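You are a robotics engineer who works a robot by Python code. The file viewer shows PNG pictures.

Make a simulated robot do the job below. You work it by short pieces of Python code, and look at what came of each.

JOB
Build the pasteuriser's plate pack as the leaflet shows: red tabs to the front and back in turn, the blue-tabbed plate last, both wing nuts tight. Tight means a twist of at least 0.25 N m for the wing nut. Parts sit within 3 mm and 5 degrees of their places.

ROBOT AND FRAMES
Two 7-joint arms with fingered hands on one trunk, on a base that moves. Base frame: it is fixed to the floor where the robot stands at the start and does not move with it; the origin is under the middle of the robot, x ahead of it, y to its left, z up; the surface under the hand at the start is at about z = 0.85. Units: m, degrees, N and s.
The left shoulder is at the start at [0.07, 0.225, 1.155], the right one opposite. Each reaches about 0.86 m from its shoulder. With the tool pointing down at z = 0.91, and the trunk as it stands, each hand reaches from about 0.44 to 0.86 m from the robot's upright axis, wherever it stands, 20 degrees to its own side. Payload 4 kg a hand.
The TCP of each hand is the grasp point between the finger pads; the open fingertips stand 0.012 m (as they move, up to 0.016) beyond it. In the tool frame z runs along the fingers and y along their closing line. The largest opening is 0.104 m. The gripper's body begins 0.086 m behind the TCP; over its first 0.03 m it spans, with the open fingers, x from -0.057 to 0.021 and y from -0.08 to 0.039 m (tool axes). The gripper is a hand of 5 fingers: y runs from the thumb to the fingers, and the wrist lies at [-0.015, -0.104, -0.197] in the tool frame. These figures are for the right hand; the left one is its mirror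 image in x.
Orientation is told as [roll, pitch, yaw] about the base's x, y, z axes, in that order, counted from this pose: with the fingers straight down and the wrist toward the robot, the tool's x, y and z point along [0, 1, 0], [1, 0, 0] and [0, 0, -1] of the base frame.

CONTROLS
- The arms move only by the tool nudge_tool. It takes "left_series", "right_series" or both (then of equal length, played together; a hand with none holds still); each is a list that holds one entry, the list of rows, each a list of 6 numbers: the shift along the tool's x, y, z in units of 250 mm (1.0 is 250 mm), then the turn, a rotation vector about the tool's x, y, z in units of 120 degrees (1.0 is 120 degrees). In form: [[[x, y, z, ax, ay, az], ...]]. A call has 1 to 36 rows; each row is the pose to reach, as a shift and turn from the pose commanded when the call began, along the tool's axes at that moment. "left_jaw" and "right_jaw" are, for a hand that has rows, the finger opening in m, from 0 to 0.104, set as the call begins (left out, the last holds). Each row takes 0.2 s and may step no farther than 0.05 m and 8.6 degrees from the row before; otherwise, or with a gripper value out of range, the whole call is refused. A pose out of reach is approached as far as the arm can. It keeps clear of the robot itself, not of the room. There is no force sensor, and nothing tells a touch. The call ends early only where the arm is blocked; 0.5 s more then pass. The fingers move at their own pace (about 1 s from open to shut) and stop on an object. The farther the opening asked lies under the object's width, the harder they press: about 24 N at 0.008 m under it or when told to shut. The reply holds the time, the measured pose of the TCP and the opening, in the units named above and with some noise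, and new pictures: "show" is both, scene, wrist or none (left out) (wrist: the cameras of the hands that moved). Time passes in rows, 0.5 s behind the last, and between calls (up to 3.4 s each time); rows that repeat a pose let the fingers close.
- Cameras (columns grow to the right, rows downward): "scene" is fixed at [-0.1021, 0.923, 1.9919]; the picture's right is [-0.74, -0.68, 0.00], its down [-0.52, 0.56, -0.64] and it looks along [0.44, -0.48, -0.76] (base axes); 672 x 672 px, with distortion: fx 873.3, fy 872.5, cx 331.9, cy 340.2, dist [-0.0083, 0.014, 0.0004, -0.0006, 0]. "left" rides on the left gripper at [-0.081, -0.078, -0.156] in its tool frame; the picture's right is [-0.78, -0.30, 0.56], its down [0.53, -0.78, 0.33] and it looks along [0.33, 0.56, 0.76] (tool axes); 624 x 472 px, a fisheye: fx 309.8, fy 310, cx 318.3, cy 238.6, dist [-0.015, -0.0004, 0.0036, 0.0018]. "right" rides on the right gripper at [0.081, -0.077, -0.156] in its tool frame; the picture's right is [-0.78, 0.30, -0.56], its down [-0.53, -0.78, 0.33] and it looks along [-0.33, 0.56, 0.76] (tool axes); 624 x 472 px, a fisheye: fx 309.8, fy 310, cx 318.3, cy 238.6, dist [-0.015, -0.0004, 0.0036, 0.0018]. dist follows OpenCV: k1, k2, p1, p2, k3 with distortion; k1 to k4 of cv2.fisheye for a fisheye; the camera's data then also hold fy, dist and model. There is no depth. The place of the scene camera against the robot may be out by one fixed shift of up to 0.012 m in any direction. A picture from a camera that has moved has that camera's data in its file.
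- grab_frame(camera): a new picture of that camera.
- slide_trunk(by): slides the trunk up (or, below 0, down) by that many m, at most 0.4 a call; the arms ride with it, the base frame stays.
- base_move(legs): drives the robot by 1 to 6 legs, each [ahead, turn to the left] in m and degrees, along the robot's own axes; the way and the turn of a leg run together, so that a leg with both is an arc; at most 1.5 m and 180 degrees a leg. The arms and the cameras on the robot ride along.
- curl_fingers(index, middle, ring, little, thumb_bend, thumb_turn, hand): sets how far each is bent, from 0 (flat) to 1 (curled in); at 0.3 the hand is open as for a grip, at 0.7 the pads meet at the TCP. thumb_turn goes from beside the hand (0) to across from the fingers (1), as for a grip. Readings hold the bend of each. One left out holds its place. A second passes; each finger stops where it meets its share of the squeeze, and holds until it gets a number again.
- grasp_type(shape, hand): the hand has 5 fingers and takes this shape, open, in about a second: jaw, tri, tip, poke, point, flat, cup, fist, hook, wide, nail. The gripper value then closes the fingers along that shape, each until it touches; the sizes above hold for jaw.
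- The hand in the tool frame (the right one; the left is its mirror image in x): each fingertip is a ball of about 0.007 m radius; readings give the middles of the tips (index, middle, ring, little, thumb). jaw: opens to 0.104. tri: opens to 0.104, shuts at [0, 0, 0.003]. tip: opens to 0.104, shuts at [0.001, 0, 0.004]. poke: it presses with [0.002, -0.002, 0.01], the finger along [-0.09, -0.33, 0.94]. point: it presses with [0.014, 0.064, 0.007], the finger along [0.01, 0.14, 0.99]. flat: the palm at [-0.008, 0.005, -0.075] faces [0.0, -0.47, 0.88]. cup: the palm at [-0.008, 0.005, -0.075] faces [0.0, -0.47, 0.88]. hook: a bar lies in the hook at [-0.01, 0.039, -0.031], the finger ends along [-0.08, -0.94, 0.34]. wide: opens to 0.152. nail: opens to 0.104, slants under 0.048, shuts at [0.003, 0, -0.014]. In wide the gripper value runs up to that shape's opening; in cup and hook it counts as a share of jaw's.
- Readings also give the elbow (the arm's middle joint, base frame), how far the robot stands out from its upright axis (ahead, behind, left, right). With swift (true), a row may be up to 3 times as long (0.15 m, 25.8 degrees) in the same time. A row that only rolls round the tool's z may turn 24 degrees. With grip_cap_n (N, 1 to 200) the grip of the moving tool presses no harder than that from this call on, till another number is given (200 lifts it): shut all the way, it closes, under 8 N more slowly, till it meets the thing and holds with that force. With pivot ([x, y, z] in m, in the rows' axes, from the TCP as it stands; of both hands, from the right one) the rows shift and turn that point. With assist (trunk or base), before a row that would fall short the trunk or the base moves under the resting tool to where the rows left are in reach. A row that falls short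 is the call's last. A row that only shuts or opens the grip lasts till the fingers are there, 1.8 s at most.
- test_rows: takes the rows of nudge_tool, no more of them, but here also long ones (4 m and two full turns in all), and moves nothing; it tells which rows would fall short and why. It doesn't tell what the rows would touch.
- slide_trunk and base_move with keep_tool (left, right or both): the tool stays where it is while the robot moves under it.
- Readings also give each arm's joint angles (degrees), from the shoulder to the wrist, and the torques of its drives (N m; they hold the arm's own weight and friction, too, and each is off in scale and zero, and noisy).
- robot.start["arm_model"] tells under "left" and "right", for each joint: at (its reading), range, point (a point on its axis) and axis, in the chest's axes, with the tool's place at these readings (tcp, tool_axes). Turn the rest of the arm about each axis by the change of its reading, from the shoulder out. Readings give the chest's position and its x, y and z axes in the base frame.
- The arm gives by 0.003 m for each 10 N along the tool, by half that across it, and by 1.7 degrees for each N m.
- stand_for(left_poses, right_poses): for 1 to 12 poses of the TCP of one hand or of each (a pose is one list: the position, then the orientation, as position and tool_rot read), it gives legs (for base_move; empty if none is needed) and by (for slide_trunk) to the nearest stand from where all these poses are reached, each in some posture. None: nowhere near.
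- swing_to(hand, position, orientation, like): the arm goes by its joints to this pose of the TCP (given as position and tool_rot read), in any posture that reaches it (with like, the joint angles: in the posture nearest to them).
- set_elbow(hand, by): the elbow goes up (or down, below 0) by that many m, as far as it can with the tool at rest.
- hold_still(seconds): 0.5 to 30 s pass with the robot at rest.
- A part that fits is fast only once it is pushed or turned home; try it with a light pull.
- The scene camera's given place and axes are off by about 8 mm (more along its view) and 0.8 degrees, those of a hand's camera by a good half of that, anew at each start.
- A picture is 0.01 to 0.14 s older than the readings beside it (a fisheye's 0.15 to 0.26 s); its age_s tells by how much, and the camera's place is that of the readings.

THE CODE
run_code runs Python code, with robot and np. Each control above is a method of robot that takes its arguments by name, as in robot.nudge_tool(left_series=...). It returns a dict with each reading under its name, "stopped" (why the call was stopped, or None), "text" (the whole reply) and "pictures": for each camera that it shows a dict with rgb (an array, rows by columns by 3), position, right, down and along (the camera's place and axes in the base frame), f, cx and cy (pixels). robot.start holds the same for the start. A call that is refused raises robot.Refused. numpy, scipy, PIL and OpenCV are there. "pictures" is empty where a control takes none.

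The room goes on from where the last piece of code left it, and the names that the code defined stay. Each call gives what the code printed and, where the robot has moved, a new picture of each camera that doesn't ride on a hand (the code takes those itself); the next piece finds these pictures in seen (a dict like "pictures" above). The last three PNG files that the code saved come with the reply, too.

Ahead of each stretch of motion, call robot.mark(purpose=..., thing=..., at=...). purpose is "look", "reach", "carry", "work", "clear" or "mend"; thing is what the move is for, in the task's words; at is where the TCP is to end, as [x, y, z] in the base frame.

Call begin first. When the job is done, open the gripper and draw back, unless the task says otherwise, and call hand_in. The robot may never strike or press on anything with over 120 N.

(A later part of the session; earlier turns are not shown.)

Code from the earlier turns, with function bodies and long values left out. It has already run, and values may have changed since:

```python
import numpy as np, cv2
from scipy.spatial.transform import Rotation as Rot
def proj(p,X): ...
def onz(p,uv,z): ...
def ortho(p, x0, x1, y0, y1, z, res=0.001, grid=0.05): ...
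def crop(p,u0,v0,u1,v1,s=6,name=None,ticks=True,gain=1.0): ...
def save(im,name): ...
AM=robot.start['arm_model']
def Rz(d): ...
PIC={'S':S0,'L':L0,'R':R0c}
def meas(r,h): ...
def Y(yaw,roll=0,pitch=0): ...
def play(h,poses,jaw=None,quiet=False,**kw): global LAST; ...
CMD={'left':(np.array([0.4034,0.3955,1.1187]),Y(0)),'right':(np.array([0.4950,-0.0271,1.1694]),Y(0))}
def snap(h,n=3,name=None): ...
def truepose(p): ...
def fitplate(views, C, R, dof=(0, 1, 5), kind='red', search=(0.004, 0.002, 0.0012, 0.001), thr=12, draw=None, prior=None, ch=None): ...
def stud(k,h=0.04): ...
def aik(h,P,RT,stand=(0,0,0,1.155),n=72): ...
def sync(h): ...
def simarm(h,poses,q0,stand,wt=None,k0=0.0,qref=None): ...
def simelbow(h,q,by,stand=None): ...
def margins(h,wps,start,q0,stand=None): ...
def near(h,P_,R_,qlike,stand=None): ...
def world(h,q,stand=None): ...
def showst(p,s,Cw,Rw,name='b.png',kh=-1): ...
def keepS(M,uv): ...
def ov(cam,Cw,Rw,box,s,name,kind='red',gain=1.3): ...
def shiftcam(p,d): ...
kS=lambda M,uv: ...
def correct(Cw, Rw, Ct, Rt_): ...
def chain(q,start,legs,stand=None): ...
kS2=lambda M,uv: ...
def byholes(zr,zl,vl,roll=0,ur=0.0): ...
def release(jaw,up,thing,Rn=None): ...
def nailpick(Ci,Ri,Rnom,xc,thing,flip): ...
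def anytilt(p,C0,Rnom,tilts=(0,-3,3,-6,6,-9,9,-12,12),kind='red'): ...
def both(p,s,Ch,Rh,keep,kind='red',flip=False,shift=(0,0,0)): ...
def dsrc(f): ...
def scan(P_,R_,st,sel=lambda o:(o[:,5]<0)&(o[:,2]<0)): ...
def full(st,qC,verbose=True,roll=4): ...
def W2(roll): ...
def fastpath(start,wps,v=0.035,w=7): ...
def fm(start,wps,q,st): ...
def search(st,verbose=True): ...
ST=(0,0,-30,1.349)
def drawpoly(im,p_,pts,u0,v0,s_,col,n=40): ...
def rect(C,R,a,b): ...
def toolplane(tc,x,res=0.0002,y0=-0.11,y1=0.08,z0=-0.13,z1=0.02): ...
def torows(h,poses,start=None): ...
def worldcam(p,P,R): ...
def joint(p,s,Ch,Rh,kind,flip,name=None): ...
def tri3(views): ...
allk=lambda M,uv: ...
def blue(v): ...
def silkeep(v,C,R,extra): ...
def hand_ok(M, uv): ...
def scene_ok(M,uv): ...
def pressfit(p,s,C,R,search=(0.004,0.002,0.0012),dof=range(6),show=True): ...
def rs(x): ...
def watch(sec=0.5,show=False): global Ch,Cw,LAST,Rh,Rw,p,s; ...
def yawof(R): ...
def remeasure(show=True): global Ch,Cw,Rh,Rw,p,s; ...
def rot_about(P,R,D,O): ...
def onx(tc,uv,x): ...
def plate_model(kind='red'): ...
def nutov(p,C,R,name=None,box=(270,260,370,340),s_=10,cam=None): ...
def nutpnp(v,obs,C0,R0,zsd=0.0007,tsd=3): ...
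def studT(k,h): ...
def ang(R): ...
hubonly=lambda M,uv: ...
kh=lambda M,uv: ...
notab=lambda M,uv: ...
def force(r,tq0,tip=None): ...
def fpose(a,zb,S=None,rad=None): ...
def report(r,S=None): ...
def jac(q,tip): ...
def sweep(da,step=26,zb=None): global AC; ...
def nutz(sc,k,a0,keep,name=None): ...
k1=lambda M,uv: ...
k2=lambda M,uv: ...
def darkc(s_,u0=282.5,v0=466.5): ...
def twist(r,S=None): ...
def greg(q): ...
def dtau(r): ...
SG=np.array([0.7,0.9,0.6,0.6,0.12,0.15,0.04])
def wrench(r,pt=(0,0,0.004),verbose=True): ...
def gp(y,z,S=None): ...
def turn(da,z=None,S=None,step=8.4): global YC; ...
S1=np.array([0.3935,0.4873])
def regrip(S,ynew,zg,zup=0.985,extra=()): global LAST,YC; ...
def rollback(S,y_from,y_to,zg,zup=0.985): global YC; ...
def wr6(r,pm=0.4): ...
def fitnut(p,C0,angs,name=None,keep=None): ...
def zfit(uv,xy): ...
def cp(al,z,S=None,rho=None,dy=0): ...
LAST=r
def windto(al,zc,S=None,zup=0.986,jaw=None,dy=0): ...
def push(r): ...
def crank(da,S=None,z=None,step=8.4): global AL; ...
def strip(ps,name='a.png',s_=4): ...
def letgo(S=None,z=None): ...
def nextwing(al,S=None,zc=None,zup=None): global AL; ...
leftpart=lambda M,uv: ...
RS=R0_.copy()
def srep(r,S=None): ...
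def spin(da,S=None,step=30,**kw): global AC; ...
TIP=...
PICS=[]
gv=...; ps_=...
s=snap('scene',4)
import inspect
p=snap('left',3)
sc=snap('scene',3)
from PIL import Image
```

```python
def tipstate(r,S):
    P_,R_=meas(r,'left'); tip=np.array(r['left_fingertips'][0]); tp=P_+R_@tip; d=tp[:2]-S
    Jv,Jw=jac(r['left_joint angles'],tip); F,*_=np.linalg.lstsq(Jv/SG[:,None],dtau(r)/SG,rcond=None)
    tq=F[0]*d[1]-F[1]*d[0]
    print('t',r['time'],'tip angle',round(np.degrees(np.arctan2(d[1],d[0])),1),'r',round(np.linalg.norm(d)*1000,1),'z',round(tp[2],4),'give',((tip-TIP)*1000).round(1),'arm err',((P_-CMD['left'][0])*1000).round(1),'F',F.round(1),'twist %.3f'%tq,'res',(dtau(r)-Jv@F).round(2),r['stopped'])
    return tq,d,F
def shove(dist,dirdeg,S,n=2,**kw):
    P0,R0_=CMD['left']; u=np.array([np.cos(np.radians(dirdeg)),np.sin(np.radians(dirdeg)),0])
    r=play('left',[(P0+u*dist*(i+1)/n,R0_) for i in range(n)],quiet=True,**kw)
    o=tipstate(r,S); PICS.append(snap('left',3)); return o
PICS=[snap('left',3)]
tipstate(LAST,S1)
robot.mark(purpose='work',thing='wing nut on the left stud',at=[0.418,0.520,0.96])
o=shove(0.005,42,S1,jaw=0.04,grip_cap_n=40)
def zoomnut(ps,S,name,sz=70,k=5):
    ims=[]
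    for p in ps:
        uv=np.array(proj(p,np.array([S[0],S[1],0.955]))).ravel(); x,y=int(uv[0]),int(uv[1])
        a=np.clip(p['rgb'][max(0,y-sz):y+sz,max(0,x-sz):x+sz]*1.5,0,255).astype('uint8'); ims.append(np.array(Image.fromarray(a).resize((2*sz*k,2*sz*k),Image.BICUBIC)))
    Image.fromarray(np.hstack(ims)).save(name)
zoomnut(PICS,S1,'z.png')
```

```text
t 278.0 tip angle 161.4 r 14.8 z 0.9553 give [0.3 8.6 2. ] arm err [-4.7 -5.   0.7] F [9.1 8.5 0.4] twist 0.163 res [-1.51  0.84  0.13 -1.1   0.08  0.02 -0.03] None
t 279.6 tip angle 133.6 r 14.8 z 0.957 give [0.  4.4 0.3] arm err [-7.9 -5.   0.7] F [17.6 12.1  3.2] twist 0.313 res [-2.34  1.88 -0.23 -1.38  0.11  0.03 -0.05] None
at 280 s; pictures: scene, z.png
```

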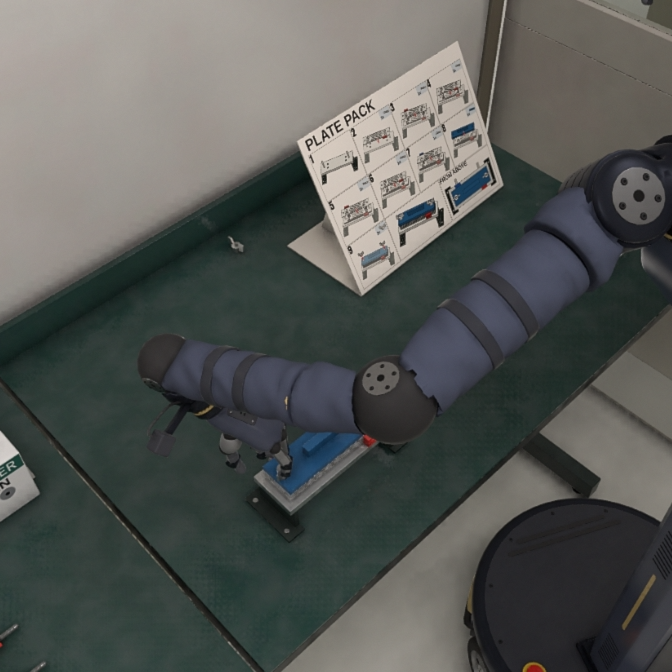

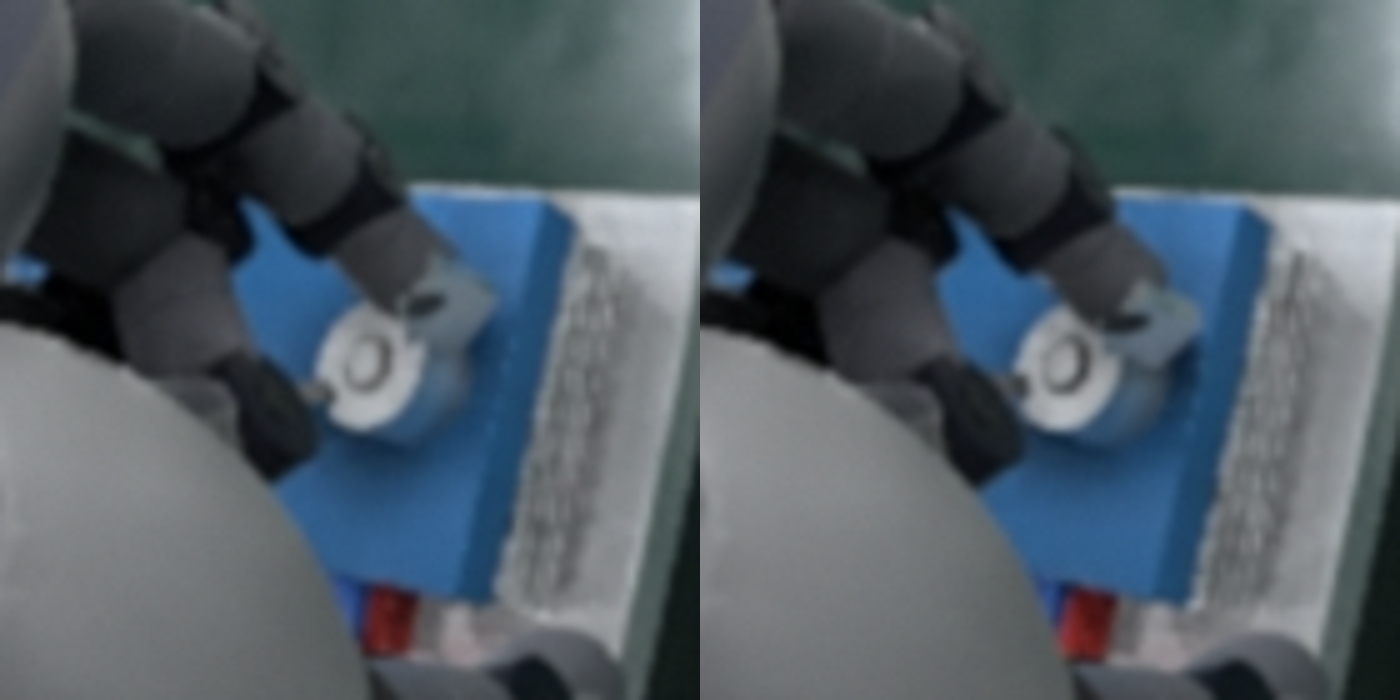

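```python
o=shove(0.0055,25,S1)
zoomnut(PICS[-2:],S1,'z.png')
print(LAST['left_joint torques'],dtau(LAST).round(2),LAST['left_tool_rot'],LAST['left_bend'])
for p in PICS:
    Pt,Rt=truepose(p); C0=Rt.T@(np.array([S1[0],S1[1],0.9382])-Pt)
    try: fitnut(p,C0,np.arange(80,150,10),keep=lambda M,uv:(np.hypot(M[:,0],M[:,1])>0.006)&(uv[:,0]>292))
    except Exception as e: print(e)
```

```text
t 280.4 tip angle 121.8 r 14.8 z 0.9566 give [-0.5  5.5  1.1] arm err [-9.2 -5.2  1. ] F [22.3 14.4  5.2] twist 0.393 res [-2.46  2.04 -0.34 -1.19  0.12  0.05 -0.03] None
[0.69, 28.04, 14.67, 0.92, -1.18, 3.42, -0.42] [ 2.39 12.84  6.66 -1.45 -1.43  4.28 -0.3 ] [-0.1, -0.9, -147.3] [0.5, 0.93, 0.95, 0.96, 0.54, 1.0]
nut in tool [14.  27.2 22.3] wings 119.2 34 0.07
nut in tool [14.9 28.2 22.5] wings 111.9 26 0.13
nut in tool [15.5 31.1 23.2] wings 87.3 23 0.07
at 280 s; pictures: scene, z.png
```

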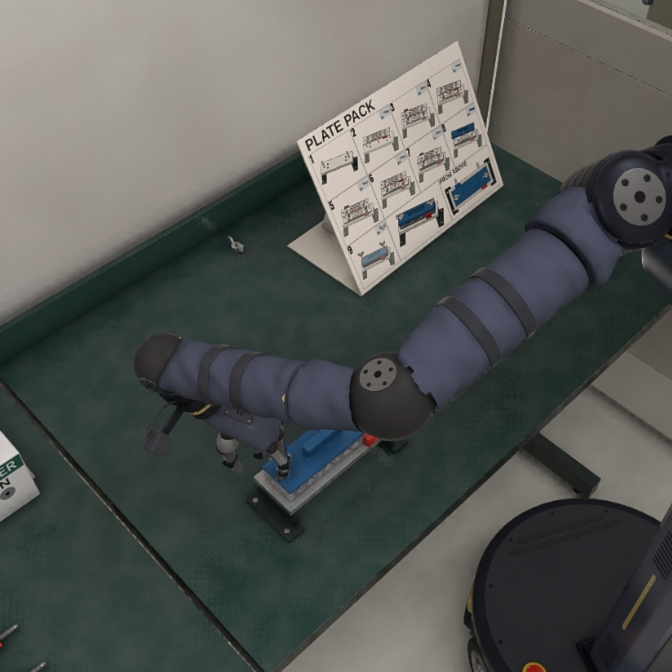

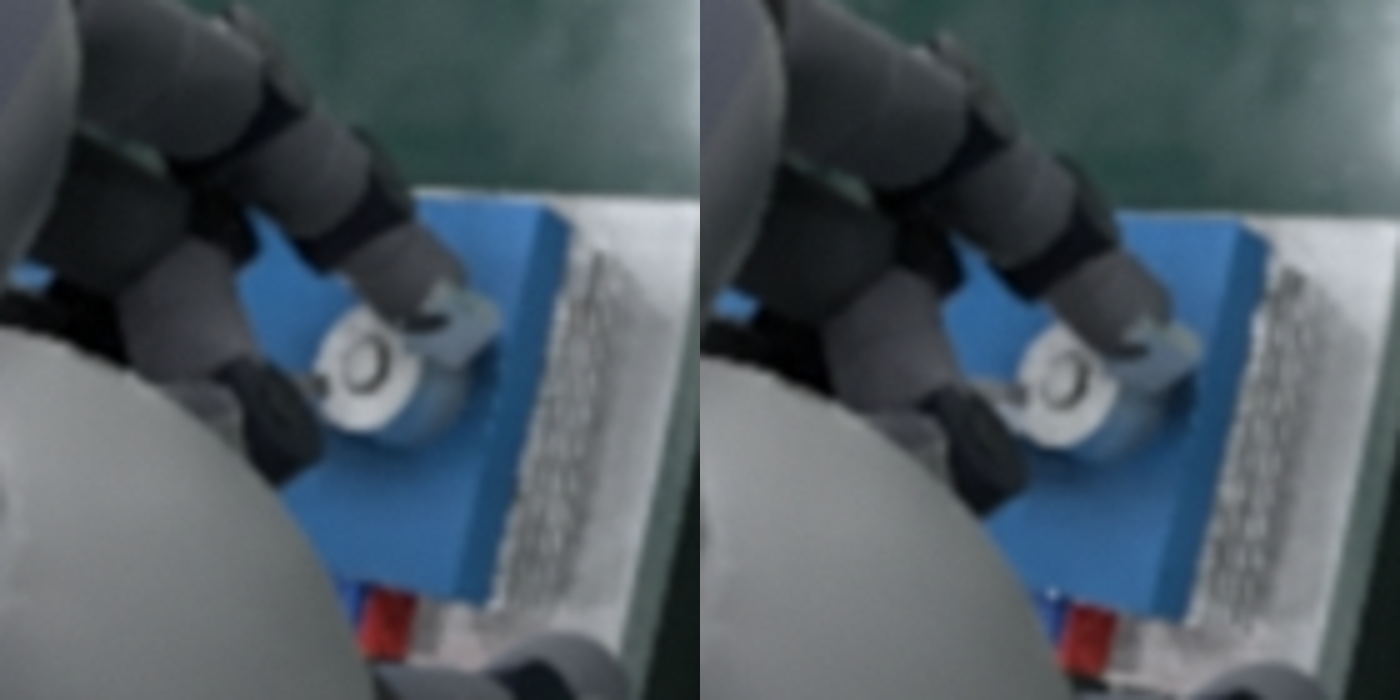

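```python
sc=snap('scene',12)
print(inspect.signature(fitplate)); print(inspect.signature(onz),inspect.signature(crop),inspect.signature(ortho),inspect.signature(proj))
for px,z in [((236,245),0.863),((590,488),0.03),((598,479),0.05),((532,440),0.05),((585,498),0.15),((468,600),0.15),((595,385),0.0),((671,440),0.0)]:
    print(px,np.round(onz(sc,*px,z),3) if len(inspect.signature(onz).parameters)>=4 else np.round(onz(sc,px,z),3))
a=np.clip(sc['rgb'][215:275,206:266]*1.3,0,255).astype('uint8'); Image.fromarray(a).resize((840,840),Image.BICUBIC).save('n2.png')
a=np.clip(sc['rgb'][330:672,400:672]*1.5,0,255).astype('uint8'); Image.fromarray(a).resize((272*3,342*3),Image.BICUBIC).save('b.png')
```

```text
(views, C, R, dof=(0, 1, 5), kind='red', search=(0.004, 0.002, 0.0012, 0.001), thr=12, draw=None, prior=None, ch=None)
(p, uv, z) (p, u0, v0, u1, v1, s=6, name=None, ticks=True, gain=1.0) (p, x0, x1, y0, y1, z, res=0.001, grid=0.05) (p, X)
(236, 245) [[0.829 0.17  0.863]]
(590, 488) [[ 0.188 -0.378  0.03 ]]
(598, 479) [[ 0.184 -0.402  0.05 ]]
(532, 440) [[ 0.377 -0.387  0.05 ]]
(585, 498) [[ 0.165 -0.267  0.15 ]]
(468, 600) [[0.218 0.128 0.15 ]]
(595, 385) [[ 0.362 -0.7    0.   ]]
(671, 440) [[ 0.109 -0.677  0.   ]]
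at 280 s; pictures: n2.png, b.png
```

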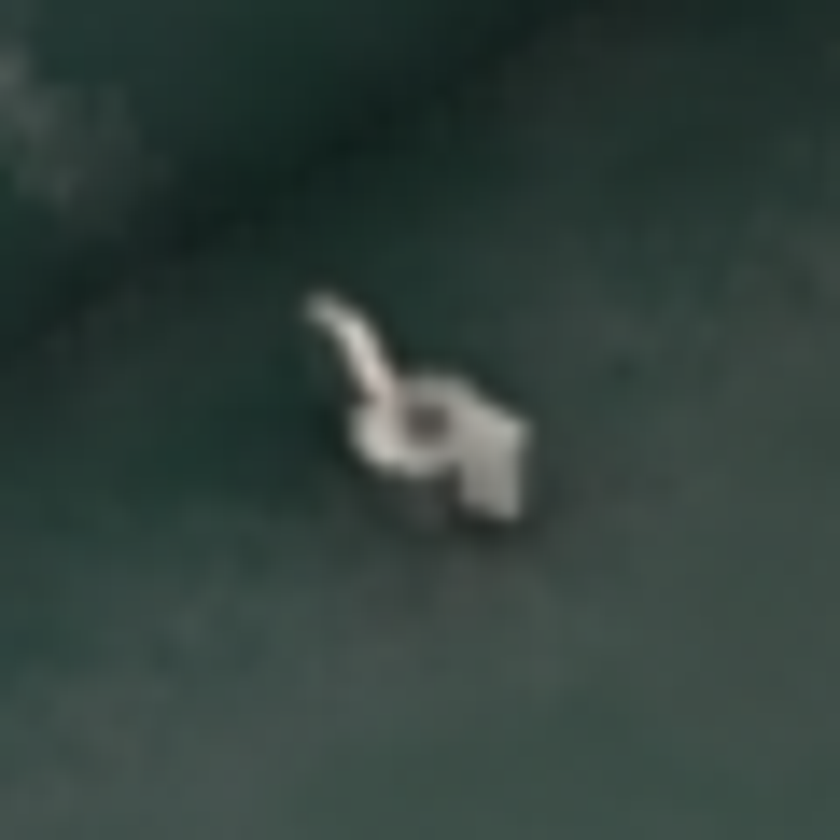

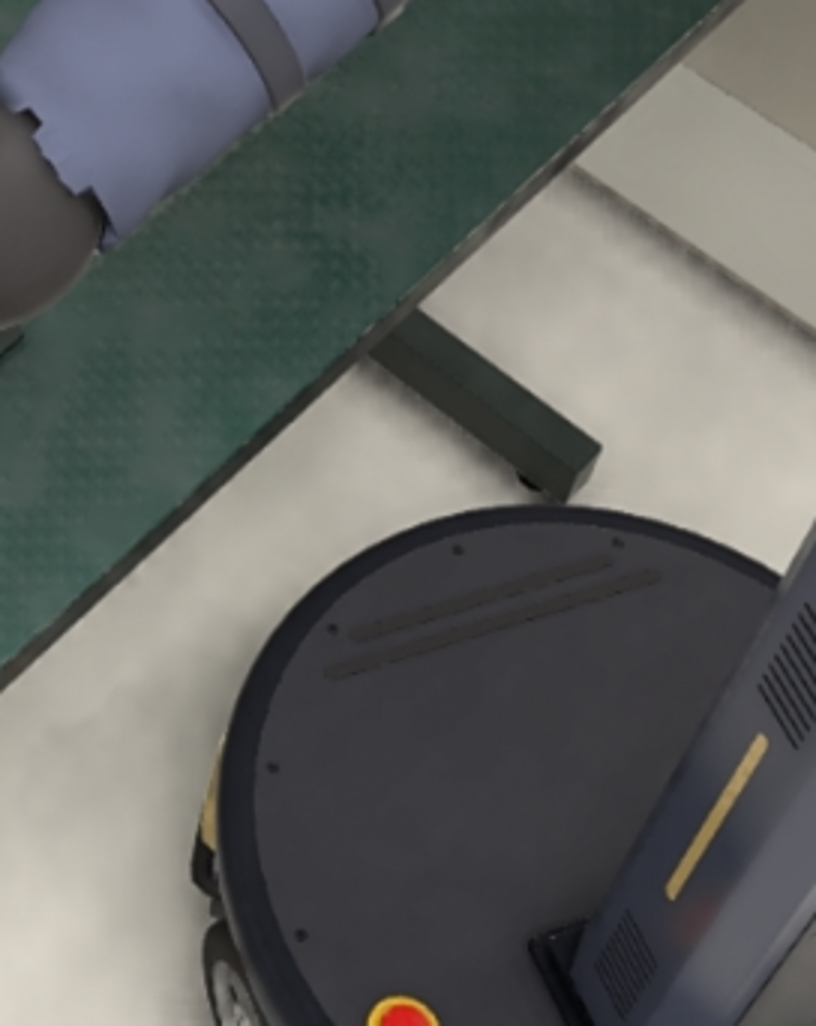

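```python
best=None
for a in range(-40,41,10):
    try:
        C,R,info=fitplate([(sc,lambda M,uv: np.ones(len(M),bool))],np.array([0.829,0.170,0.8504]),Rz(a),dof=(0,1,5),kind='nut',search=(0.003,0.002,0.0012),thr=6)
        print(a,C.round(4),round(ang(R),1),info['n'],info['med'])
    except Exception as e: print(a,e)
print(np.array(AM['left']['range']))
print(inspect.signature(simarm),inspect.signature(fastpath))
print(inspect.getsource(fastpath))
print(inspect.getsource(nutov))
```

```text
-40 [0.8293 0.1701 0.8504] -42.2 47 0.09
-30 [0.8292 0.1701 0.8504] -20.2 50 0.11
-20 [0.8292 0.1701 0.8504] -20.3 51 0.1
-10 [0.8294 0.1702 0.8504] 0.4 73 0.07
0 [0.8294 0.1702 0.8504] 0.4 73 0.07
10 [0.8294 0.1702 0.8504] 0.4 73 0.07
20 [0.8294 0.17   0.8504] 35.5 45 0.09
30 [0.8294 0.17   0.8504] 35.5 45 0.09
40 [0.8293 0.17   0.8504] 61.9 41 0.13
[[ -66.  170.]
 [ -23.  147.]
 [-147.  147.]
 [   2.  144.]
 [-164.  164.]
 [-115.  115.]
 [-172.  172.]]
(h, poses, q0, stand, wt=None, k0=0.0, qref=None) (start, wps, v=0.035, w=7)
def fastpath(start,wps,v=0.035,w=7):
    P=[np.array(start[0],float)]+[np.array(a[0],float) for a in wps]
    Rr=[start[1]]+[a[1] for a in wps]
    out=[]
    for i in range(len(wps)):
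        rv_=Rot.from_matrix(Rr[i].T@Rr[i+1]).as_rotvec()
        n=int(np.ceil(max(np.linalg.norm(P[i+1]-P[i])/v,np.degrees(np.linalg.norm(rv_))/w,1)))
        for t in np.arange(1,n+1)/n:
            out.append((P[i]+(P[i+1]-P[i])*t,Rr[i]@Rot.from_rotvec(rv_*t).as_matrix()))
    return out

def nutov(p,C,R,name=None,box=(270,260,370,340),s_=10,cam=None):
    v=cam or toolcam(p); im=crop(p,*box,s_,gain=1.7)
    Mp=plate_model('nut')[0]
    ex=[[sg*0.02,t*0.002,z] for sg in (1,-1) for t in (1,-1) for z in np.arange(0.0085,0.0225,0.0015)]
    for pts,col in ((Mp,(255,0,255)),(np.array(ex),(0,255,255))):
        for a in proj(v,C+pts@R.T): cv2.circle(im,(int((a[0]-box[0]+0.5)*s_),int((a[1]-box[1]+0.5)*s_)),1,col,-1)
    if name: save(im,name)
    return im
at 280 s; pictures: none, as the robot has not moved
```

```python
import time
N2=np.array([0.8294,0.1702]); S2=stud(-1,0)[:2].copy(); print(S2)
def legto(d,t,st=ST):
    h0=np.radians(st[2]); tt=np.radians(t)
    if abs(t)<1e-6: dx,dy=d*np.cos(h0),d*np.sin(h0)
    else: dx,dy=d/tt*(np.sin(h0+tt)-np.sin(h0)),-d/tt*(np.cos(h0+tt)-np.cos(h0))
    return (st[0]+dx,st[1]+dy,st[2]+t)
def bestm(P_,y,st,sg=None):
    o=aik('left',P_,Y(y),st,36)
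    if o is None or len(o)==0: return -99
    if sg is not None: o=o[np.sign(o[:,5])==sg]
    return int(o[:,7].max()) if len(o) else -99
t0=time.time()
for d,t in [(0.07,0),(0.1,0),(0.06,-15),(0.09,-15),(0.12,-15),(0.05,-30),(0.09,-30),(0.1,15),(0.13,15)]:
    b=legto(d,t); sh=np.array(b[:2])+Rz(b[2])[:2,:2]@np.array([0.07,0.225])
    cl=np.hypot(max(0,0.18-b[0]),b[1]+0.36)
    print((d,t),np.round(b,3),'sh',sh.round(3),'foot',round(cl,2),'pick',[bestm(np.r_[N2,0.863],-90,(*b,z)) for z in (1.1,1.15,1.2,1.25,1.3,1.35)],
      'stud',[[bestm(np.r_[S2,0.96],y,(*b,z),-1) for y in (90,60,30,0,-30,-90,-150,-180)] for z in (1.435,)])
print(time.time()-t0)
```

```text
[0.382168   0.31772547]
(0.07, 0) [  0.061  -0.035 -30.   ] sh [0.234 0.125] foot 0.35 pick [26, 20, -99, -99, -99, -99] stud [[16, 14, 9, 12, 18, 18, 21, 23]]
(0.1, 0) [  0.087  -0.05  -30.   ] sh [0.26 0.11] foot 0.32 pick [34, 38, 31, 18, -99, -99] stud [[15, 11, 8, 11, 15, 16, 21, 23]]
(0.06, -15) [ 4.7e-02 -3.6e-02 -4.5e+01] sh [0.256 0.073] foot 0.35 pick [30, 27, 16, -99, -99, -99] stud [[18, 13, 9, 14, 13, 15, 13, 22]]
(0.09, -15) [  0.071  -0.055 -45.   ] sh [0.28  0.055] foot 0.32 pick [31, 36, 33, 20, -99, -99] stud [[11, 19, 10, 12, 11, 12, 14, 21]]
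(0.12, -15) [  0.095  -0.073 -45.   ] sh [0.304 0.037] foot 0.3 pick [40, 42, 42, 34, 16, -99] stud [[11, 21, 12, 12, 12, 13, 10, 19]]
(0.05, -30) [ 3.5e-02 -3.5e-02 -6.0e+01] sh [0.265 0.017] foot 0.36 pick [19, -99, -99, -99, -99, -99] stud [[11, 24, 23, 12, 12, 18, 19, 14]]
(0.09, -30) [  0.063  -0.063 -60.   ] sh [ 0.293 -0.011] foot 0.32 pick [29, 28, 18, -99, -99, -99] stud [[17, 27, 28, 16, 13, 20, 27, 10]]
(0.1, 15) [  0.092  -0.038 -15.   ] sh [0.218 0.161] foot 0.33 pick [16, -99, -99, -99, -99, -99] stud [[16, 13, 14, 19, 26, 23, 37, 28]]
(0.13, 15) [  0.12  -0.05 -15.  ] sh [0.246 0.15 ] foot 0.32 pick [36, 35, 28, -99, -99, -99] stud [[14, 12, 14, 19, 26, 20, 32, 28]]
0.7577304840087891
at 280 s; pictures: none, as the robot has not moved
```

```python
a=np.clip(sc['rgb'][100:400,0:330]*1.6,0,255).astype('uint8'); im=np.array(Image.fromarray(a).resize((330*4,300*4),Image.BICUBIC))
for x,z,col in [(0.89,0.8504,(255,0,0)),(0.90,0.8504,(255,255,0)),(0.91,0.8504,(0,255,255)),(0.92,0.8504,(255,0,255))]:
    for y in np.arange(-0.1,0.7,0.04):
        u=proj(sc,np.array([[x,y,z]]))[0]; cv2.circle(im,(int((u[0]+0.5)*4),int((u[1]-100+0.5)*4)),2,col,-1)
save(im,'lip.png')
print(list(PIC.keys()))
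```

```text
['S', 'L', 'R', 'L1', 'S1', 'L2', 'S2', 'R2', 'L3', 'R3', 'L4', 'L5', 'L5b', 'L6', 'R6', 'L7', 'R7', 'L8', 'L9', 'R9', 'L10', 'L11', 'S3', 'H1', 'S4', 'H2', 'H3', 'S5', 'E1', 'H4', 'H5', 'D1', 'H6', 'S6', 'H7', 'H8', 'S7', 'M1', 'M2', 'S8', 'M3', 'S9', 'M5', 'M6', 'A1', 'H9']
at 280 s; pictures: lip.png
```

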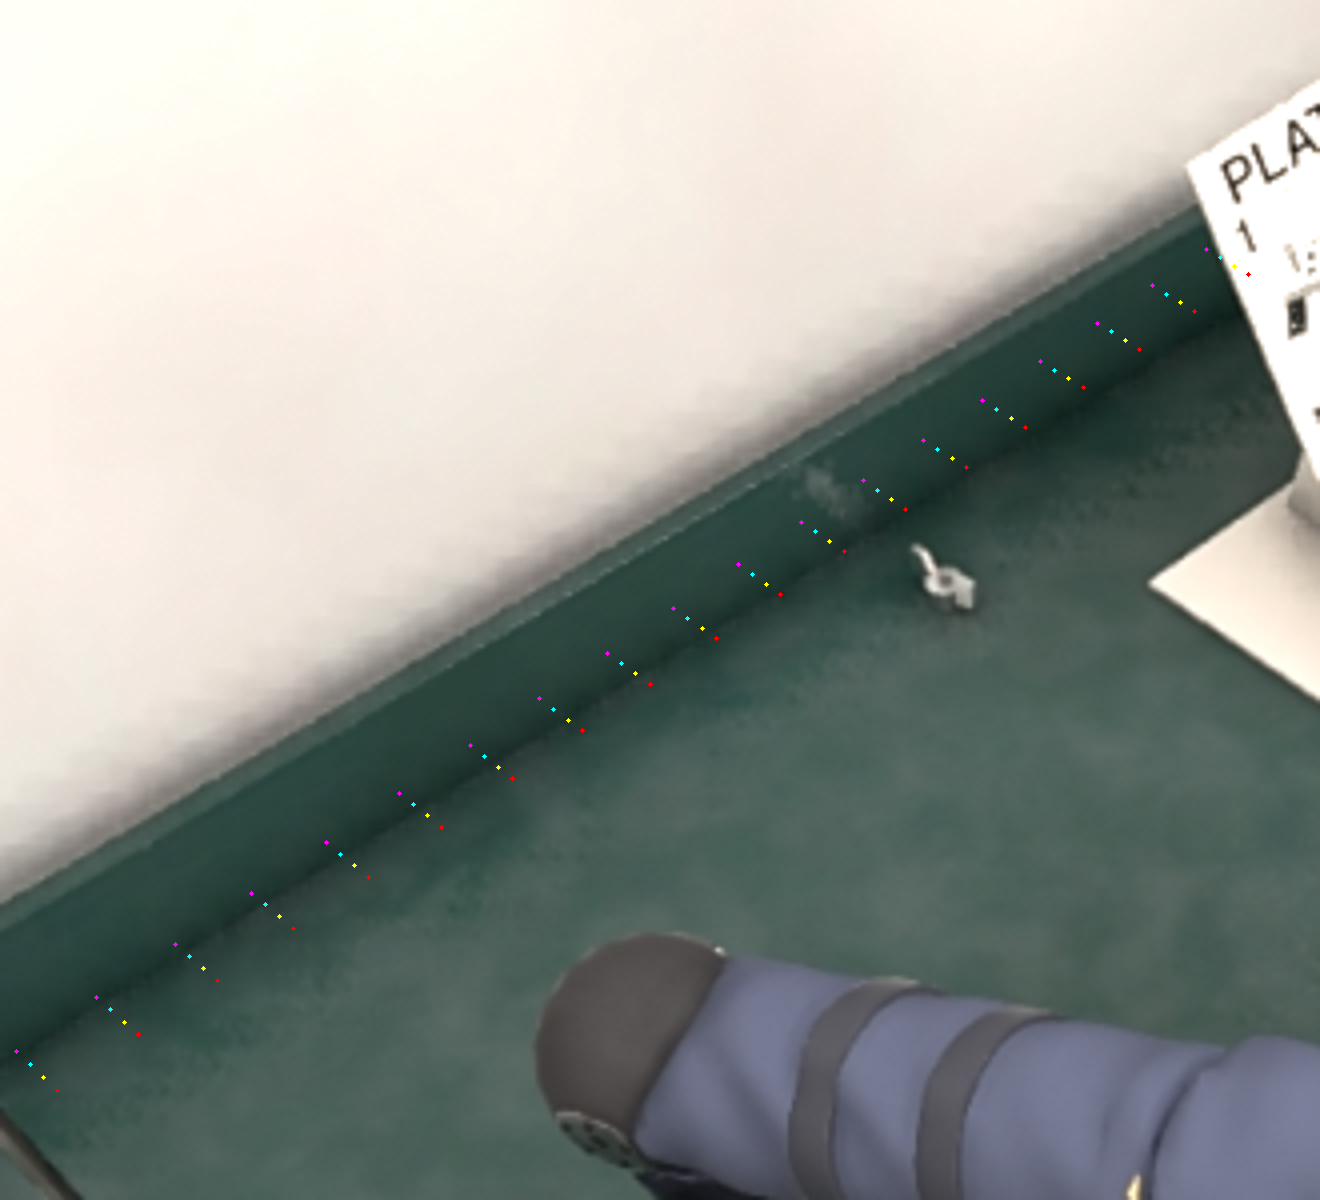

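```python
for px in [(220,400/4+100),(880/4,398/4+100),(600/4,570/4+100)]:
    pass
# lip top front edge height, assuming it stands over the foot line
def lipx(y): return 0.887+(y-0.17)*0.066
for px in [(760/4,100+482/4),(500/4,100+632/4),(955/4,100+345/4)]:
    for z in (0.90,0.91,0.92,0.93):
        X=onz(sc,px,z)[0]; print(z,round(X[0]-lipx(X[1]),4),end='; ')
    print()
def Ry_(a): return Rot.from_rotvec([0,np.radians(a),0]).as_matrix()
TILT=10
for s_ in (1,-1): print(s_,(Y(-90)@Ry_(s_*TILT))@np.array([0.015,-0.104,-0.197]))
```

```text
0.9 0.0191; 0.91 0.0094; 0.92 -0.0003; 0.93 -0.01; 
0.9 0.0206; 0.91 0.0109; 0.92 0.0012; 0.93 -0.0085; 
0.9 0.0317; 0.91 0.0219; 0.92 0.0121; 0.93 0.0023; 
1 [-0.01943657  0.104       0.19661185]
-1 [0.04898081 0.104      0.1914024 ]
at 280 s; pictures: none, as the robot has not moved
```

```python
RT_=Ry_(10)
def YT(y): return Y(y)@RT_
q_now=np.array(LAST['left_joint angles'])
def chain(start,wps,q,st):
    m=fm(start,wps,q,st); return m
def shift(P_,st_from,st_to):
    # where a point riding with the trunk goes
    l=Rz(st_from[2]).T@(np.array(P_)-np.array([st_from[0],st_from[1],st_from[3]]))
    return Rz(st_to[2])@l+np.array([st_to[0],st_to[1],st_to[3]])
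def shiftpose(p,a,b): return (shift(p[0],a,b),Rz(b[2]-a[2])@p[1])
def reach_ok(p,st):
    w=p[0]+p[1]@np.array([0.015,-0.104,-0.197]); sh=np.array([st[0],st[1],st[3]])+Rz(st[2])@np.array([0.07,0.225,0]); return np.linalg.norm(w-sh)
P0=CMD['left']
for (d,t,zp) in [(0.07,0,1.2),(0.1,0,1.25),(0.09,-15,1.27),(0.12,-15,1.3),(0.09,-30,1.24),(0.11,-25,1.28)]:
    b=legto(d,t); stp=(*b,zp)
    hov=(np.r_[N2,0.96]+np.array([-0.03,0,0]),YT(-90)); pick=(np.r_[N2,0.8635],YT(-90))
    pre=shiftpose(hov,stp,ST)
    try:
        m1=fm(P0,[(np.array([0.405,0.508,1.0]),RS),((np.array([0.405,0.508,1.05])+pre[0])/2,Y(-110)),pre],q_now,ST)
        m2=fm(hov,[pick,(pick[0]+[-0.02,0,0.08],pick[1])],m1[3],stp)
    except Exception as e: print(d,t,'fail',e); continue
    print((d,t,zp),'reach',round(reach_ok(pick,stp),3),'pre',pre[0].round(3),'m1',np.round(m1[:3],0),'m2',np.round(m2[:3],0),m2[3].round(0))
    for zt in (1.38,1.435):
        sts=(*b,zt); up=shiftpose((pick[0]+[-0.02,0,0.08],pick[1]),stp,sts)
        for y0 in (120,90,60):
            try:
                ov=np.r_[S2,0.99]; wps=[(up[0]+(ov+[0,0,0.02]-up[0])*f,YT(-90+(y0+90)*f)) for f in (0.25,0.5,0.75,1)]+[(np.r_[S2,0.96],YT(y0))]
                m3=fm(up,wps,m2[3],sts)
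                m4=fm(wps[-1],[(np.r_[S2,0.958],YT(y0-k*40)) for k in range(1,7)],m3[3],sts)
                print('     ',zt,y0,'carry',np.round(m3[:3],0),m3[3].round(0),'stroke',np.round(m4[:3],0),m4[3].round(0))
            except Exception as e: print('     ',zt,y0,'fail',str(e)[:50])
```

```text
(0.07, 0, 1.2) reach 0.611 pre [0.739 0.205 1.109] m1 [ 0.  6. 11.] m2 [0. 1. 5.] [ -63.  115.   30.   58.  162.  -58. -103.]
      1.38 120 carry [ 0.  1. 14.] [-66. 147. -33. 125. 161.  -1. 130.] stroke [ 0.  1. 21.] [-66. 120. -49. 107.  55.  55. -46.]
      1.38 90 carry [ 0.  1. 17.] [-66. 147. -32. 137. 164.  29.  92.] stroke [ 0.  1. 22.] [-66. 126. -44. 107.  35.  46. -50.]
      1.38 60 carry [ 0.  1. 23.] [-66. 120. -24. 144. 164.  78.  15.] stroke [0. 1. 7.] [-66. 132. -38. 110.  15.  34. -51.]
      1.435 120 carry [ 0.  1. 13.] [-66. 147. -28. 120. 164.  -0. 130.] stroke [ 0.  1. 44.] [ -64.   38.   38.   99.   99.  -76. -134.]
      1.435 90 carry [ 0.  1. 16.] [-66. 147. -29. 135. 164.  34.  87.] stroke [ 0.  1. 36.] [ -62.   49.   32.   99.   95.  -83. -150.]
      1.435 60 carry [ 0.  1. 22.] [-63.  79. -11. 134. 164.  88. -25.] stroke [ 0.  1. 26.] [ -61.   58.   24.  102.   86.  -86. -163.]
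(0.1, 0, 1.25) reach 0.605 pre [0.713 0.22  1.059] m1 [ 0.  6. 20.] m2 [39.  6.  9.] [ 30.  66. -19.  63. 101. -76. -84.]
      1.38 120 carry [ 0.  1. 18.] [-66. 147. -34. 128. 164.   5. 123.] stroke [ 0.  1. 22.] [-66. 117. -52. 107.  55.  56. -50.]
      1.38 90 carry [ 0.  1. 44.] [ -52.   18.   30.  135.    1. -111.  103.] stroke [ 0.  1. 16.] [ -66.   38.   47.  108.   91.  -96. -149.]
      1.38 60 carry [ 0.  4. 30.] [-53.  -3.  37. 139. -10. -83.  63.] stroke [ 0.  1. 16.] [ -66.   46.   41.  112.   81. -101. -165.]
      1.435 120 carry [ 0.  1. 19.] [-66. 147. -30. 123. 164.   6. 126.] stroke [ 0.  1. 40.] [-66. 105. -41.  99.  43.  46. -40.]
      1.435 90 carry [ 7.  6. 24.] [ -41.    1.   33.  125.  -15. -100.   87.] stroke [ 0.  1. 55.] [-65.  43.  35. 100. -88.  85.  27.]
      1.435 60 carry [ 5.  4. 29.] [-50.  -5.  33. 129. -16. -75.  65.] stroke [ 0.  1. 45.] [-65.  53.  28. 104. -97.  88.  14.]
(0.09, -15, 1.27) reach 0.611 pre [0.645 0.406 1.039] m1 [0. 6. 6.] m2 [37.  1. 13.] [-29.  72.  31.  61. 113. -72. -93.]
      1.38 120 carry [ 0.  6. 11.] [ -12.  -10.   82.  124.  -30. -113.   67.] stroke [ 0.  1. 15.] [ -66.   12.   65.   98.   95.  -97. -141.]
      1.38 90 carry [ 3.  1. 10.] [ -42.  -12.   61.  132.   -8. -100.   74.] stroke [ 0.  1. 15.] [ -66.   19.   60.  100.   86. -105. -160.]
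      1.38 60 carry [2. 2. 9.] [-48. -21.  62. 135.  -2. -74.  49.] stroke [ 0.  1. 15.] [ -66.   24.   54.  106.   74. -109. -172.]
      1.435 120 carry [ 0.  6. 11.] [ -26.   -9.   68.  116.  -16. -110.   88.] stroke [ 0.  1. 77.] [-66.  16.  54.  91. -84.  87.  33.]
      1.435 90 carry [ 4.  1. 10.] [-36. -15.  61. 123. -14. -91.  73.] stroke [  0.   1. 104.] [-66.  23.  50.  93. -94.  94.  17.]
      1.435 60 carry [0. 2. 9.] [-42. -23.  61. 125.  -7. -66.  48.] stroke [ 0.  1. 26.] [ -66.   29.   43.   98.   75.  -97. -172.]
(0.12, -15, 1.3) reach 0.609 pre [0.618 0.417 1.009] m1 [0. 6. 6.] m2 [37.  1. 11.] [-29.  64.  37.  64. 105. -75. -95.]
      1.38 120 carry [ 0.  6. 10.] [ -16.  -11.   85.  124.  -25. -112.   67.] stroke [ 0.  1. 15.] [ -66.    9.   67.   96.   93. -100. -146.]
      1.38 90 carry [4. 4. 9.] [-36. -18.  71. 131.  -9. -95.  63.] stroke [ 0.  1. 15.] [ -66.   15.   63.   99.   83. -108. -164.]
      1.38 60 carry [0. 2. 8.] [-48. -23.  67. 133.   3. -69.  44.] stroke [ 0.  1. 15.] [ -66.   20.   56.  106.   73. -108. -172.]
      1.435 120 carry [ 1.  6. 10.] [ -22.  -12.   76.  116.  -19. -106.   80.] stroke [ 0.  1. 29.] [ -66.   13.   57.   88.   94.  -90. -151.]
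      1.435 90 carry [2. 2. 9.] [-30. -21.  72. 122. -15. -85.  62.] stroke [ 0.  1. 26.] [ -66.   19.   52.   91.   84.  -97. -167.]
      1.435 60 carry [0. 2. 8.] [-46. -23.  63. 124.  -3. -61.  47.] stroke [ 0.  1. 27.] [ -66.   26.   45.   98.   74.  -97. -172.]
(0.09, -30, 1.24) reach 0.617 pre [0.521 0.57  1.069] m1 [0. 6. 6.] m2 [17.  1. 10.] [-49.  57.  73.  57. 100. -87. -97.]
      1.38 120 carry [0. 6. 8.] [ -25.  -10.   96.  117.  -13. -113.   75.] stroke [ 0.  1. 17.] [ -66.    1.   75.   85.   93. -103. -152.]
      1.38 90 carry [2. 2. 8.] [-33. -21.  89. 124.  -4. -93.  60.] stroke [ 0.  1. 17.] [ -66.    6.   72.   88.   81. -110. -172.]
      1.38 60 carry [0. 2. 8.] [-35. -23.  93. 128.   9. -70.  32.] stroke [ 0.  1. 16.] [ -66.   10.   63.   96.   73. -108. -172.]
      1.435 120 carry [3. 6. 8.] [ -22.  -12.   93.  109.  -15. -104.   79.] stroke [ 0.  1. 29.] [ -66.    5.   65.   77.   96.  -93. -157.]
      1.435 90 carry [1. 2. 8.] [-27. -22.  90. 116. -10. -84.  59.] stroke [ 0.  1. 28.] [ -66.   10.   61.   80.   84.  -99. -172.]
      1.435 60 carry [0. 2. 7.] [-30. -23.  91. 119.   3. -62.  32.] stroke [ 0.  1. 23.] [ -66.   15.   52.   88.   75.  -97. -172.]
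(0.11, -25, 1.28) reach 0.616 pre [0.548 0.525 1.029] m1 [0. 6. 6.] m2 [25.  1. 11.] [-41.  57.  62.  59.  99. -83. -98.]
      1.38 120 carry [0. 6. 8.] [ -21.  -11.   95.  119.  -18. -111.   70.] stroke [ 0.  1. 17.] [ -66.    3.   73.   88.   93. -103. -152.]
      1.38 90 carry [2. 2. 8.] [-31. -21.  87. 126.  -6. -92.  57.] stroke [ 0.  1. 17.] [ -66.    8.   70.   91.   81. -110. -171.]
      1.38 60 carry [0. 2. 7.] [-39. -23.  86. 129.   9. -69.  34.] stroke [ 0.  1. 17.] [ -66.   12.   61.   99.   73. -108. -172.]
      1.435 120 carry [4. 6. 8.] [ -19.  -13.   92.  111.  -19. -102.   75.] stroke [ 0.  1. 27.] [ -66.    7.   63.   80.   95.  -93. -157.]
      1.435 90 carry [1. 2. 8.] [-25. -22.  89. 118. -12. -82.  56.] stroke [ 0.  1. 28.] [ -66.   12.   59.   83.   83.  -99. -172.]
      1.435 60 carry [0. 2. 7.] [-36. -23.  82. 121.   3. -60.  36.] stroke [ 0.  1. 24.] [ -66.   17.   50.   91.   74.  -97. -172.]
at 280 s; pictures: none, as the robot has not moved
```

```python
res=[]
t0=time.time()
b=legto(0.1,0); stp=(*b,1.25)
hov=(np.r_[N2,0.96]+np.array([-0.03,0,0]),YT(-90)); pick=(np.r_[N2,0.8635],YT(-90)); pre=shiftpose(hov,stp,ST)
m1=fm(P0,[(np.array([0.405,0.508,1.0]),RS),((np.array([0.405,0.508,1.05])+pre[0])/2,Y(-110)),pre],q_now,ST)
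upp=(pick[0]+[-0.03,0,0.09],pick[1])
m2=fm(hov,[pick,upp],m1[3],stp)
for d in (-0.12,-0.2,-0.28):
  for t in (-15,0,15,30):
    b2=legto(d,t,stp)
    for zt in (1.25,1.35,1.42):
        sts=(*b2,zt); up=shiftpose(upp,stp,sts); out=[]
        for y0 in (120,90,60):
            try:
                ov=np.r_[S2,0.99]; wps=[(up[0]+(ov+[0,0,0.02]-up[0])*f,YT(-90+t+(y0+90-t)*f)) for f in (0.25,0.5,0.75,1)]+[(np.r_[S2,0.96],YT(y0))]
                m3=fm(up,wps,m2[3],sts)
                m4=fm(wps[-1],[(np.r_[S2,0.958],YT(y0-k*40)) for k in range(1,7)],m3[3],sts)
                out.append('%d: c%d/j%d/%d s%d/j%d/%d'%(y0,*m3[:3],*m4[:3]))
            except Exception as e: out.append('fail')
        print((d,t,zt),np.round(b2,2),out)
print(time.time()-t0)
```

```text
(-0.12, -15, 1.25) [-1.0e-02  2.0e-02 -4.5e+01] ['120: c0/j2/20 s0/j4/9', '90: c0/j2/29 s0/j1/8', '60: c0/j1/25 s0/j1/10']
(-0.12, -15, 1.35) [-1.0e-02  2.0e-02 -4.5e+01] ['120: c0/j1/27 s0/j1/13', '90: c0/j6/39 s0/j1/13', '60: c0/j4/49 s0/j1/13']
(-0.12, -15, 1.42) [-1.0e-02  2.0e-02 -4.5e+01] ['120: c0/j6/32 s0/j1/159', '90: c4/j6/36 s0/j1/22', '60: c5/j4/28 s0/j1/28']
(-0.12, 0, 1.25) [-2.e-02  1.e-02 -3.e+01] ['120: c0/j2/40 s0/j4/9', '90: c0/j2/42 s0/j4/9', '60: c0/j2/22 s0/j2/12']
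(-0.12, 0, 1.35) [-2.e-02  1.e-02 -3.e+01] ['120: c0/j2/27 s0/j1/14', '90: c0/j1/20 s0/j1/16', '60: c0/j6/27 s0/j1/13']
(-0.12, 0, 1.42) [-2.e-02  1.e-02 -3.e+01] ['120: c0/j7/33 s0/j7/11', '90: c0/j1/28 s0/j1/35', '60: c8/j6/27 s0/j1/152']
(-0.12, 15, 1.25) [ -0.02  -0.   -15.  ] ['120: c0/j2/38 s0/j2/34', '90: c0/j2/40 s0/j2/21', '60: c0/j2/49 s0/j2/34']
(-0.12, 15, 1.35) [ -0.02  -0.   -15.  ] ['120: c0/j2/47 s0/j1/7', '90: c0/j2/46 s0/j1/7', '60: c0/j2/19 s0/j1/17']
(-0.12, 15, 1.42) [ -0.02  -0.   -15.  ] ['120: c0/j1/31 s0/j1/15', '90: c0/j1/35 s0/j1/16', '60: c0/j1/27 s0/j1/19']
(-0.12, 30, 1.25) [-0.03 -0.02  0.  ] ['120: c0/j6/18 s4/j6/14', '90: c0/j6/21 s2/j6/14', '60: c5/j1/26 s0/j2/7']
(-0.12, 30, 1.35) [-0.03 -0.02  0.  ] ['120: c0/j6/17 s4/j6/25', '90: c0/j6/18 s1/j6/22', '60: c0/j6/19 s4/j6/18']
(-0.12, 30, 1.42) [-0.03 -0.02  0.  ] ['120: c0/j6/17 s0/j3/17', '90: c0/j6/17 s0/j6/24', '60: c2/j6/18 s11/j7/22']
(-0.2, -15, 1.25) [ -0.07   0.07 -45.  ] ['120: c0/j2/28 s0/j4/9', '90: c0/j2/42 s0/j4/9', '60: c0/j2/24 s0/j1/10']
(-0.2, -15, 1.35) [ -0.07   0.07 -45.  ] ['120: c0/j2/15 s0/j1/27', '90: c0/j1/34 s0/j1/13', '60: c0/j6/26 s0/j1/13']
(-0.2, -15, 1.42) [ -0.07   0.07 -45.  ] ['120: c0/j7/34 s0/j7/8', '90: c0/j6/20 s0/j1/152', '60: c4/j6/44 s0/j1/103']
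(-0.2, 0, 1.25) [ -0.09   0.05 -30.  ] ['120: c0/j2/34 s0/j2/15', '90: c0/j2/37 s0/j2/17', '60: c0/j2/45 s0/j2/16']
(-0.2, 0, 1.35) [ -0.09   0.05 -30.  ] ['120: c0/j2/29 s0/j1/8', '90: c0/j2/36 s0/j1/8', '60: c0/j1/16 s0/j1/18']
(-0.2, 0, 1.42) [ -0.09   0.05 -30.  ] ['120: c0/j1/30 s0/j1/9', '90: c0/j1/26 s0/j1/9', '60: c0/j1/35 s0/j1/20']
(-0.2, 15, 1.25) [ -0.1    0.03 -15.  ] ['120: c4/j1/26 s4/j1/7', '90: c0/j2/38 s0/j2/10', '60: c0/j2/43 s0/j6/10']
(-0.2, 15, 1.35) [ -0.1    0.03 -15.  ] ['120: c0/j6/21 s3/j6/28', '90: c0/j6/24 s1/j6/29', '60: c0/j6/34 s0/j1/20']
(-0.2, 15, 1.42) [ -0.1    0.03 -15.  ] ['120: c0/j6/19 s0/j1/153', '90: c0/j6/20 s0/j6/55', '60: c1/j6/23 s11/j7/41']
(-0.2, 30, 1.25) [-0.1  0.   0. ] ['120: c0/j6/14 s4/j6/17', '90: c0/j6/14 s3/j6/15', '60: c0/j6/14 s0/j6/13']
(-0.2, 30, 1.35) [-0.1  0.   0. ] ['120: c0/j6/14 s0/j2/176', '90: c0/j6/14 s0/j6/18', '60: c0/j6/14 s3/j6/13']
(-0.2, 30, 1.42) [-0.1  0.   0. ] ['120: c0/j6/15 s0/j6/14', '90: c0/j6/15 s1/j6/16', '60: c4/j6/15 s3/j7/16']
(-0.28, -15, 1.25) [ -0.13   0.12 -45.  ] ['120: c0/j2/34 s0/j2/11', '90: c0/j2/33 s0/j4/11', '60: c0/j2/32 s0/j4/12']
(-0.28, -15, 1.35) [ -0.13   0.12 -45.  ] ['120: c0/j2/26 s0/j1/11', '90: c0/j2/20 s0/j1/11', '60: c0/j1/21 s0/j1/14']
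(-0.28, -15, 1.42) [ -0.13   0.12 -45.  ] ['120: c0/j1/29 s0/j1/9', '90: c0/j1/16 s0/j1/12', '60: c18/j4/41 s0/j1/14']
(-0.28, 0, 1.25) [ -0.16   0.09 -30.  ] ['120: c0/j2/31 s0/j2/10', '90: c0/j2/42 s0/j2/10', '60: c0/j2/35 s0/j2/10']
(-0.28, 0, 1.35) [ -0.16   0.09 -30.  ] ['120: c0/j6/32 s4/j6/14', '90: c0/j2/36 s0/j1/11', '60: c0/j1/35 s0/j1/11']
(-0.28, 0, 1.42) [ -0.16   0.09 -30.  ] ['120: c0/j6/22 s4/j6/52', '90: c0/j6/37 s4/j6/95', '60: c0/j1/25 s0/j1/25']
(-0.28, 15, 1.25) [ -0.17   0.06 -15.  ] ['120: c0/j6/15 s4/j6/14', '90: c0/j6/15 s2/j6/14', '60: c0/j6/16 s0/j6/14']
(-0.28, 15, 1.35) [ -0.17   0.06 -15.  ] ['120: c0/j6/15 s3/j6/25', '90: c0/j6/16 s0/j6/21', '60: c0/j6/16 s4/j6/17']
(-0.28, 15, 1.42) [ -0.17   0.06 -15.  ] ['120: c0/j6/16 s0/j6/75', '90: c0/j6/16 s0/j6/22', '60: c2/j6/16 s5/j7/21']
(-0.28, 30, 1.25) [-0.18  0.02  0.  ] ['120: c0/j6/13 s3/j6/18', '90: c0/j6/13 s1/j6/14', '60: c0/j6/13 s0/j6/11']
(-0.28, 30, 1.35) [-0.18  0.02  0.  ] ['120: c0/j6/13 s0/j6/17', '90: c0/j6/13 s0/j6/12', '60: c0/j6/13 s0/j7/11']
(-0.28, 30, 1.42) [-0.18  0.02  0.  ] ['120: c0/j6/14 s3/j6/13', '90: c0/j6/13 s0/j4/16', '60: c9/j6/13 s0/j1/344']
27.952543258666992
at 280 s; pictures: none, as the robot has not moved
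```

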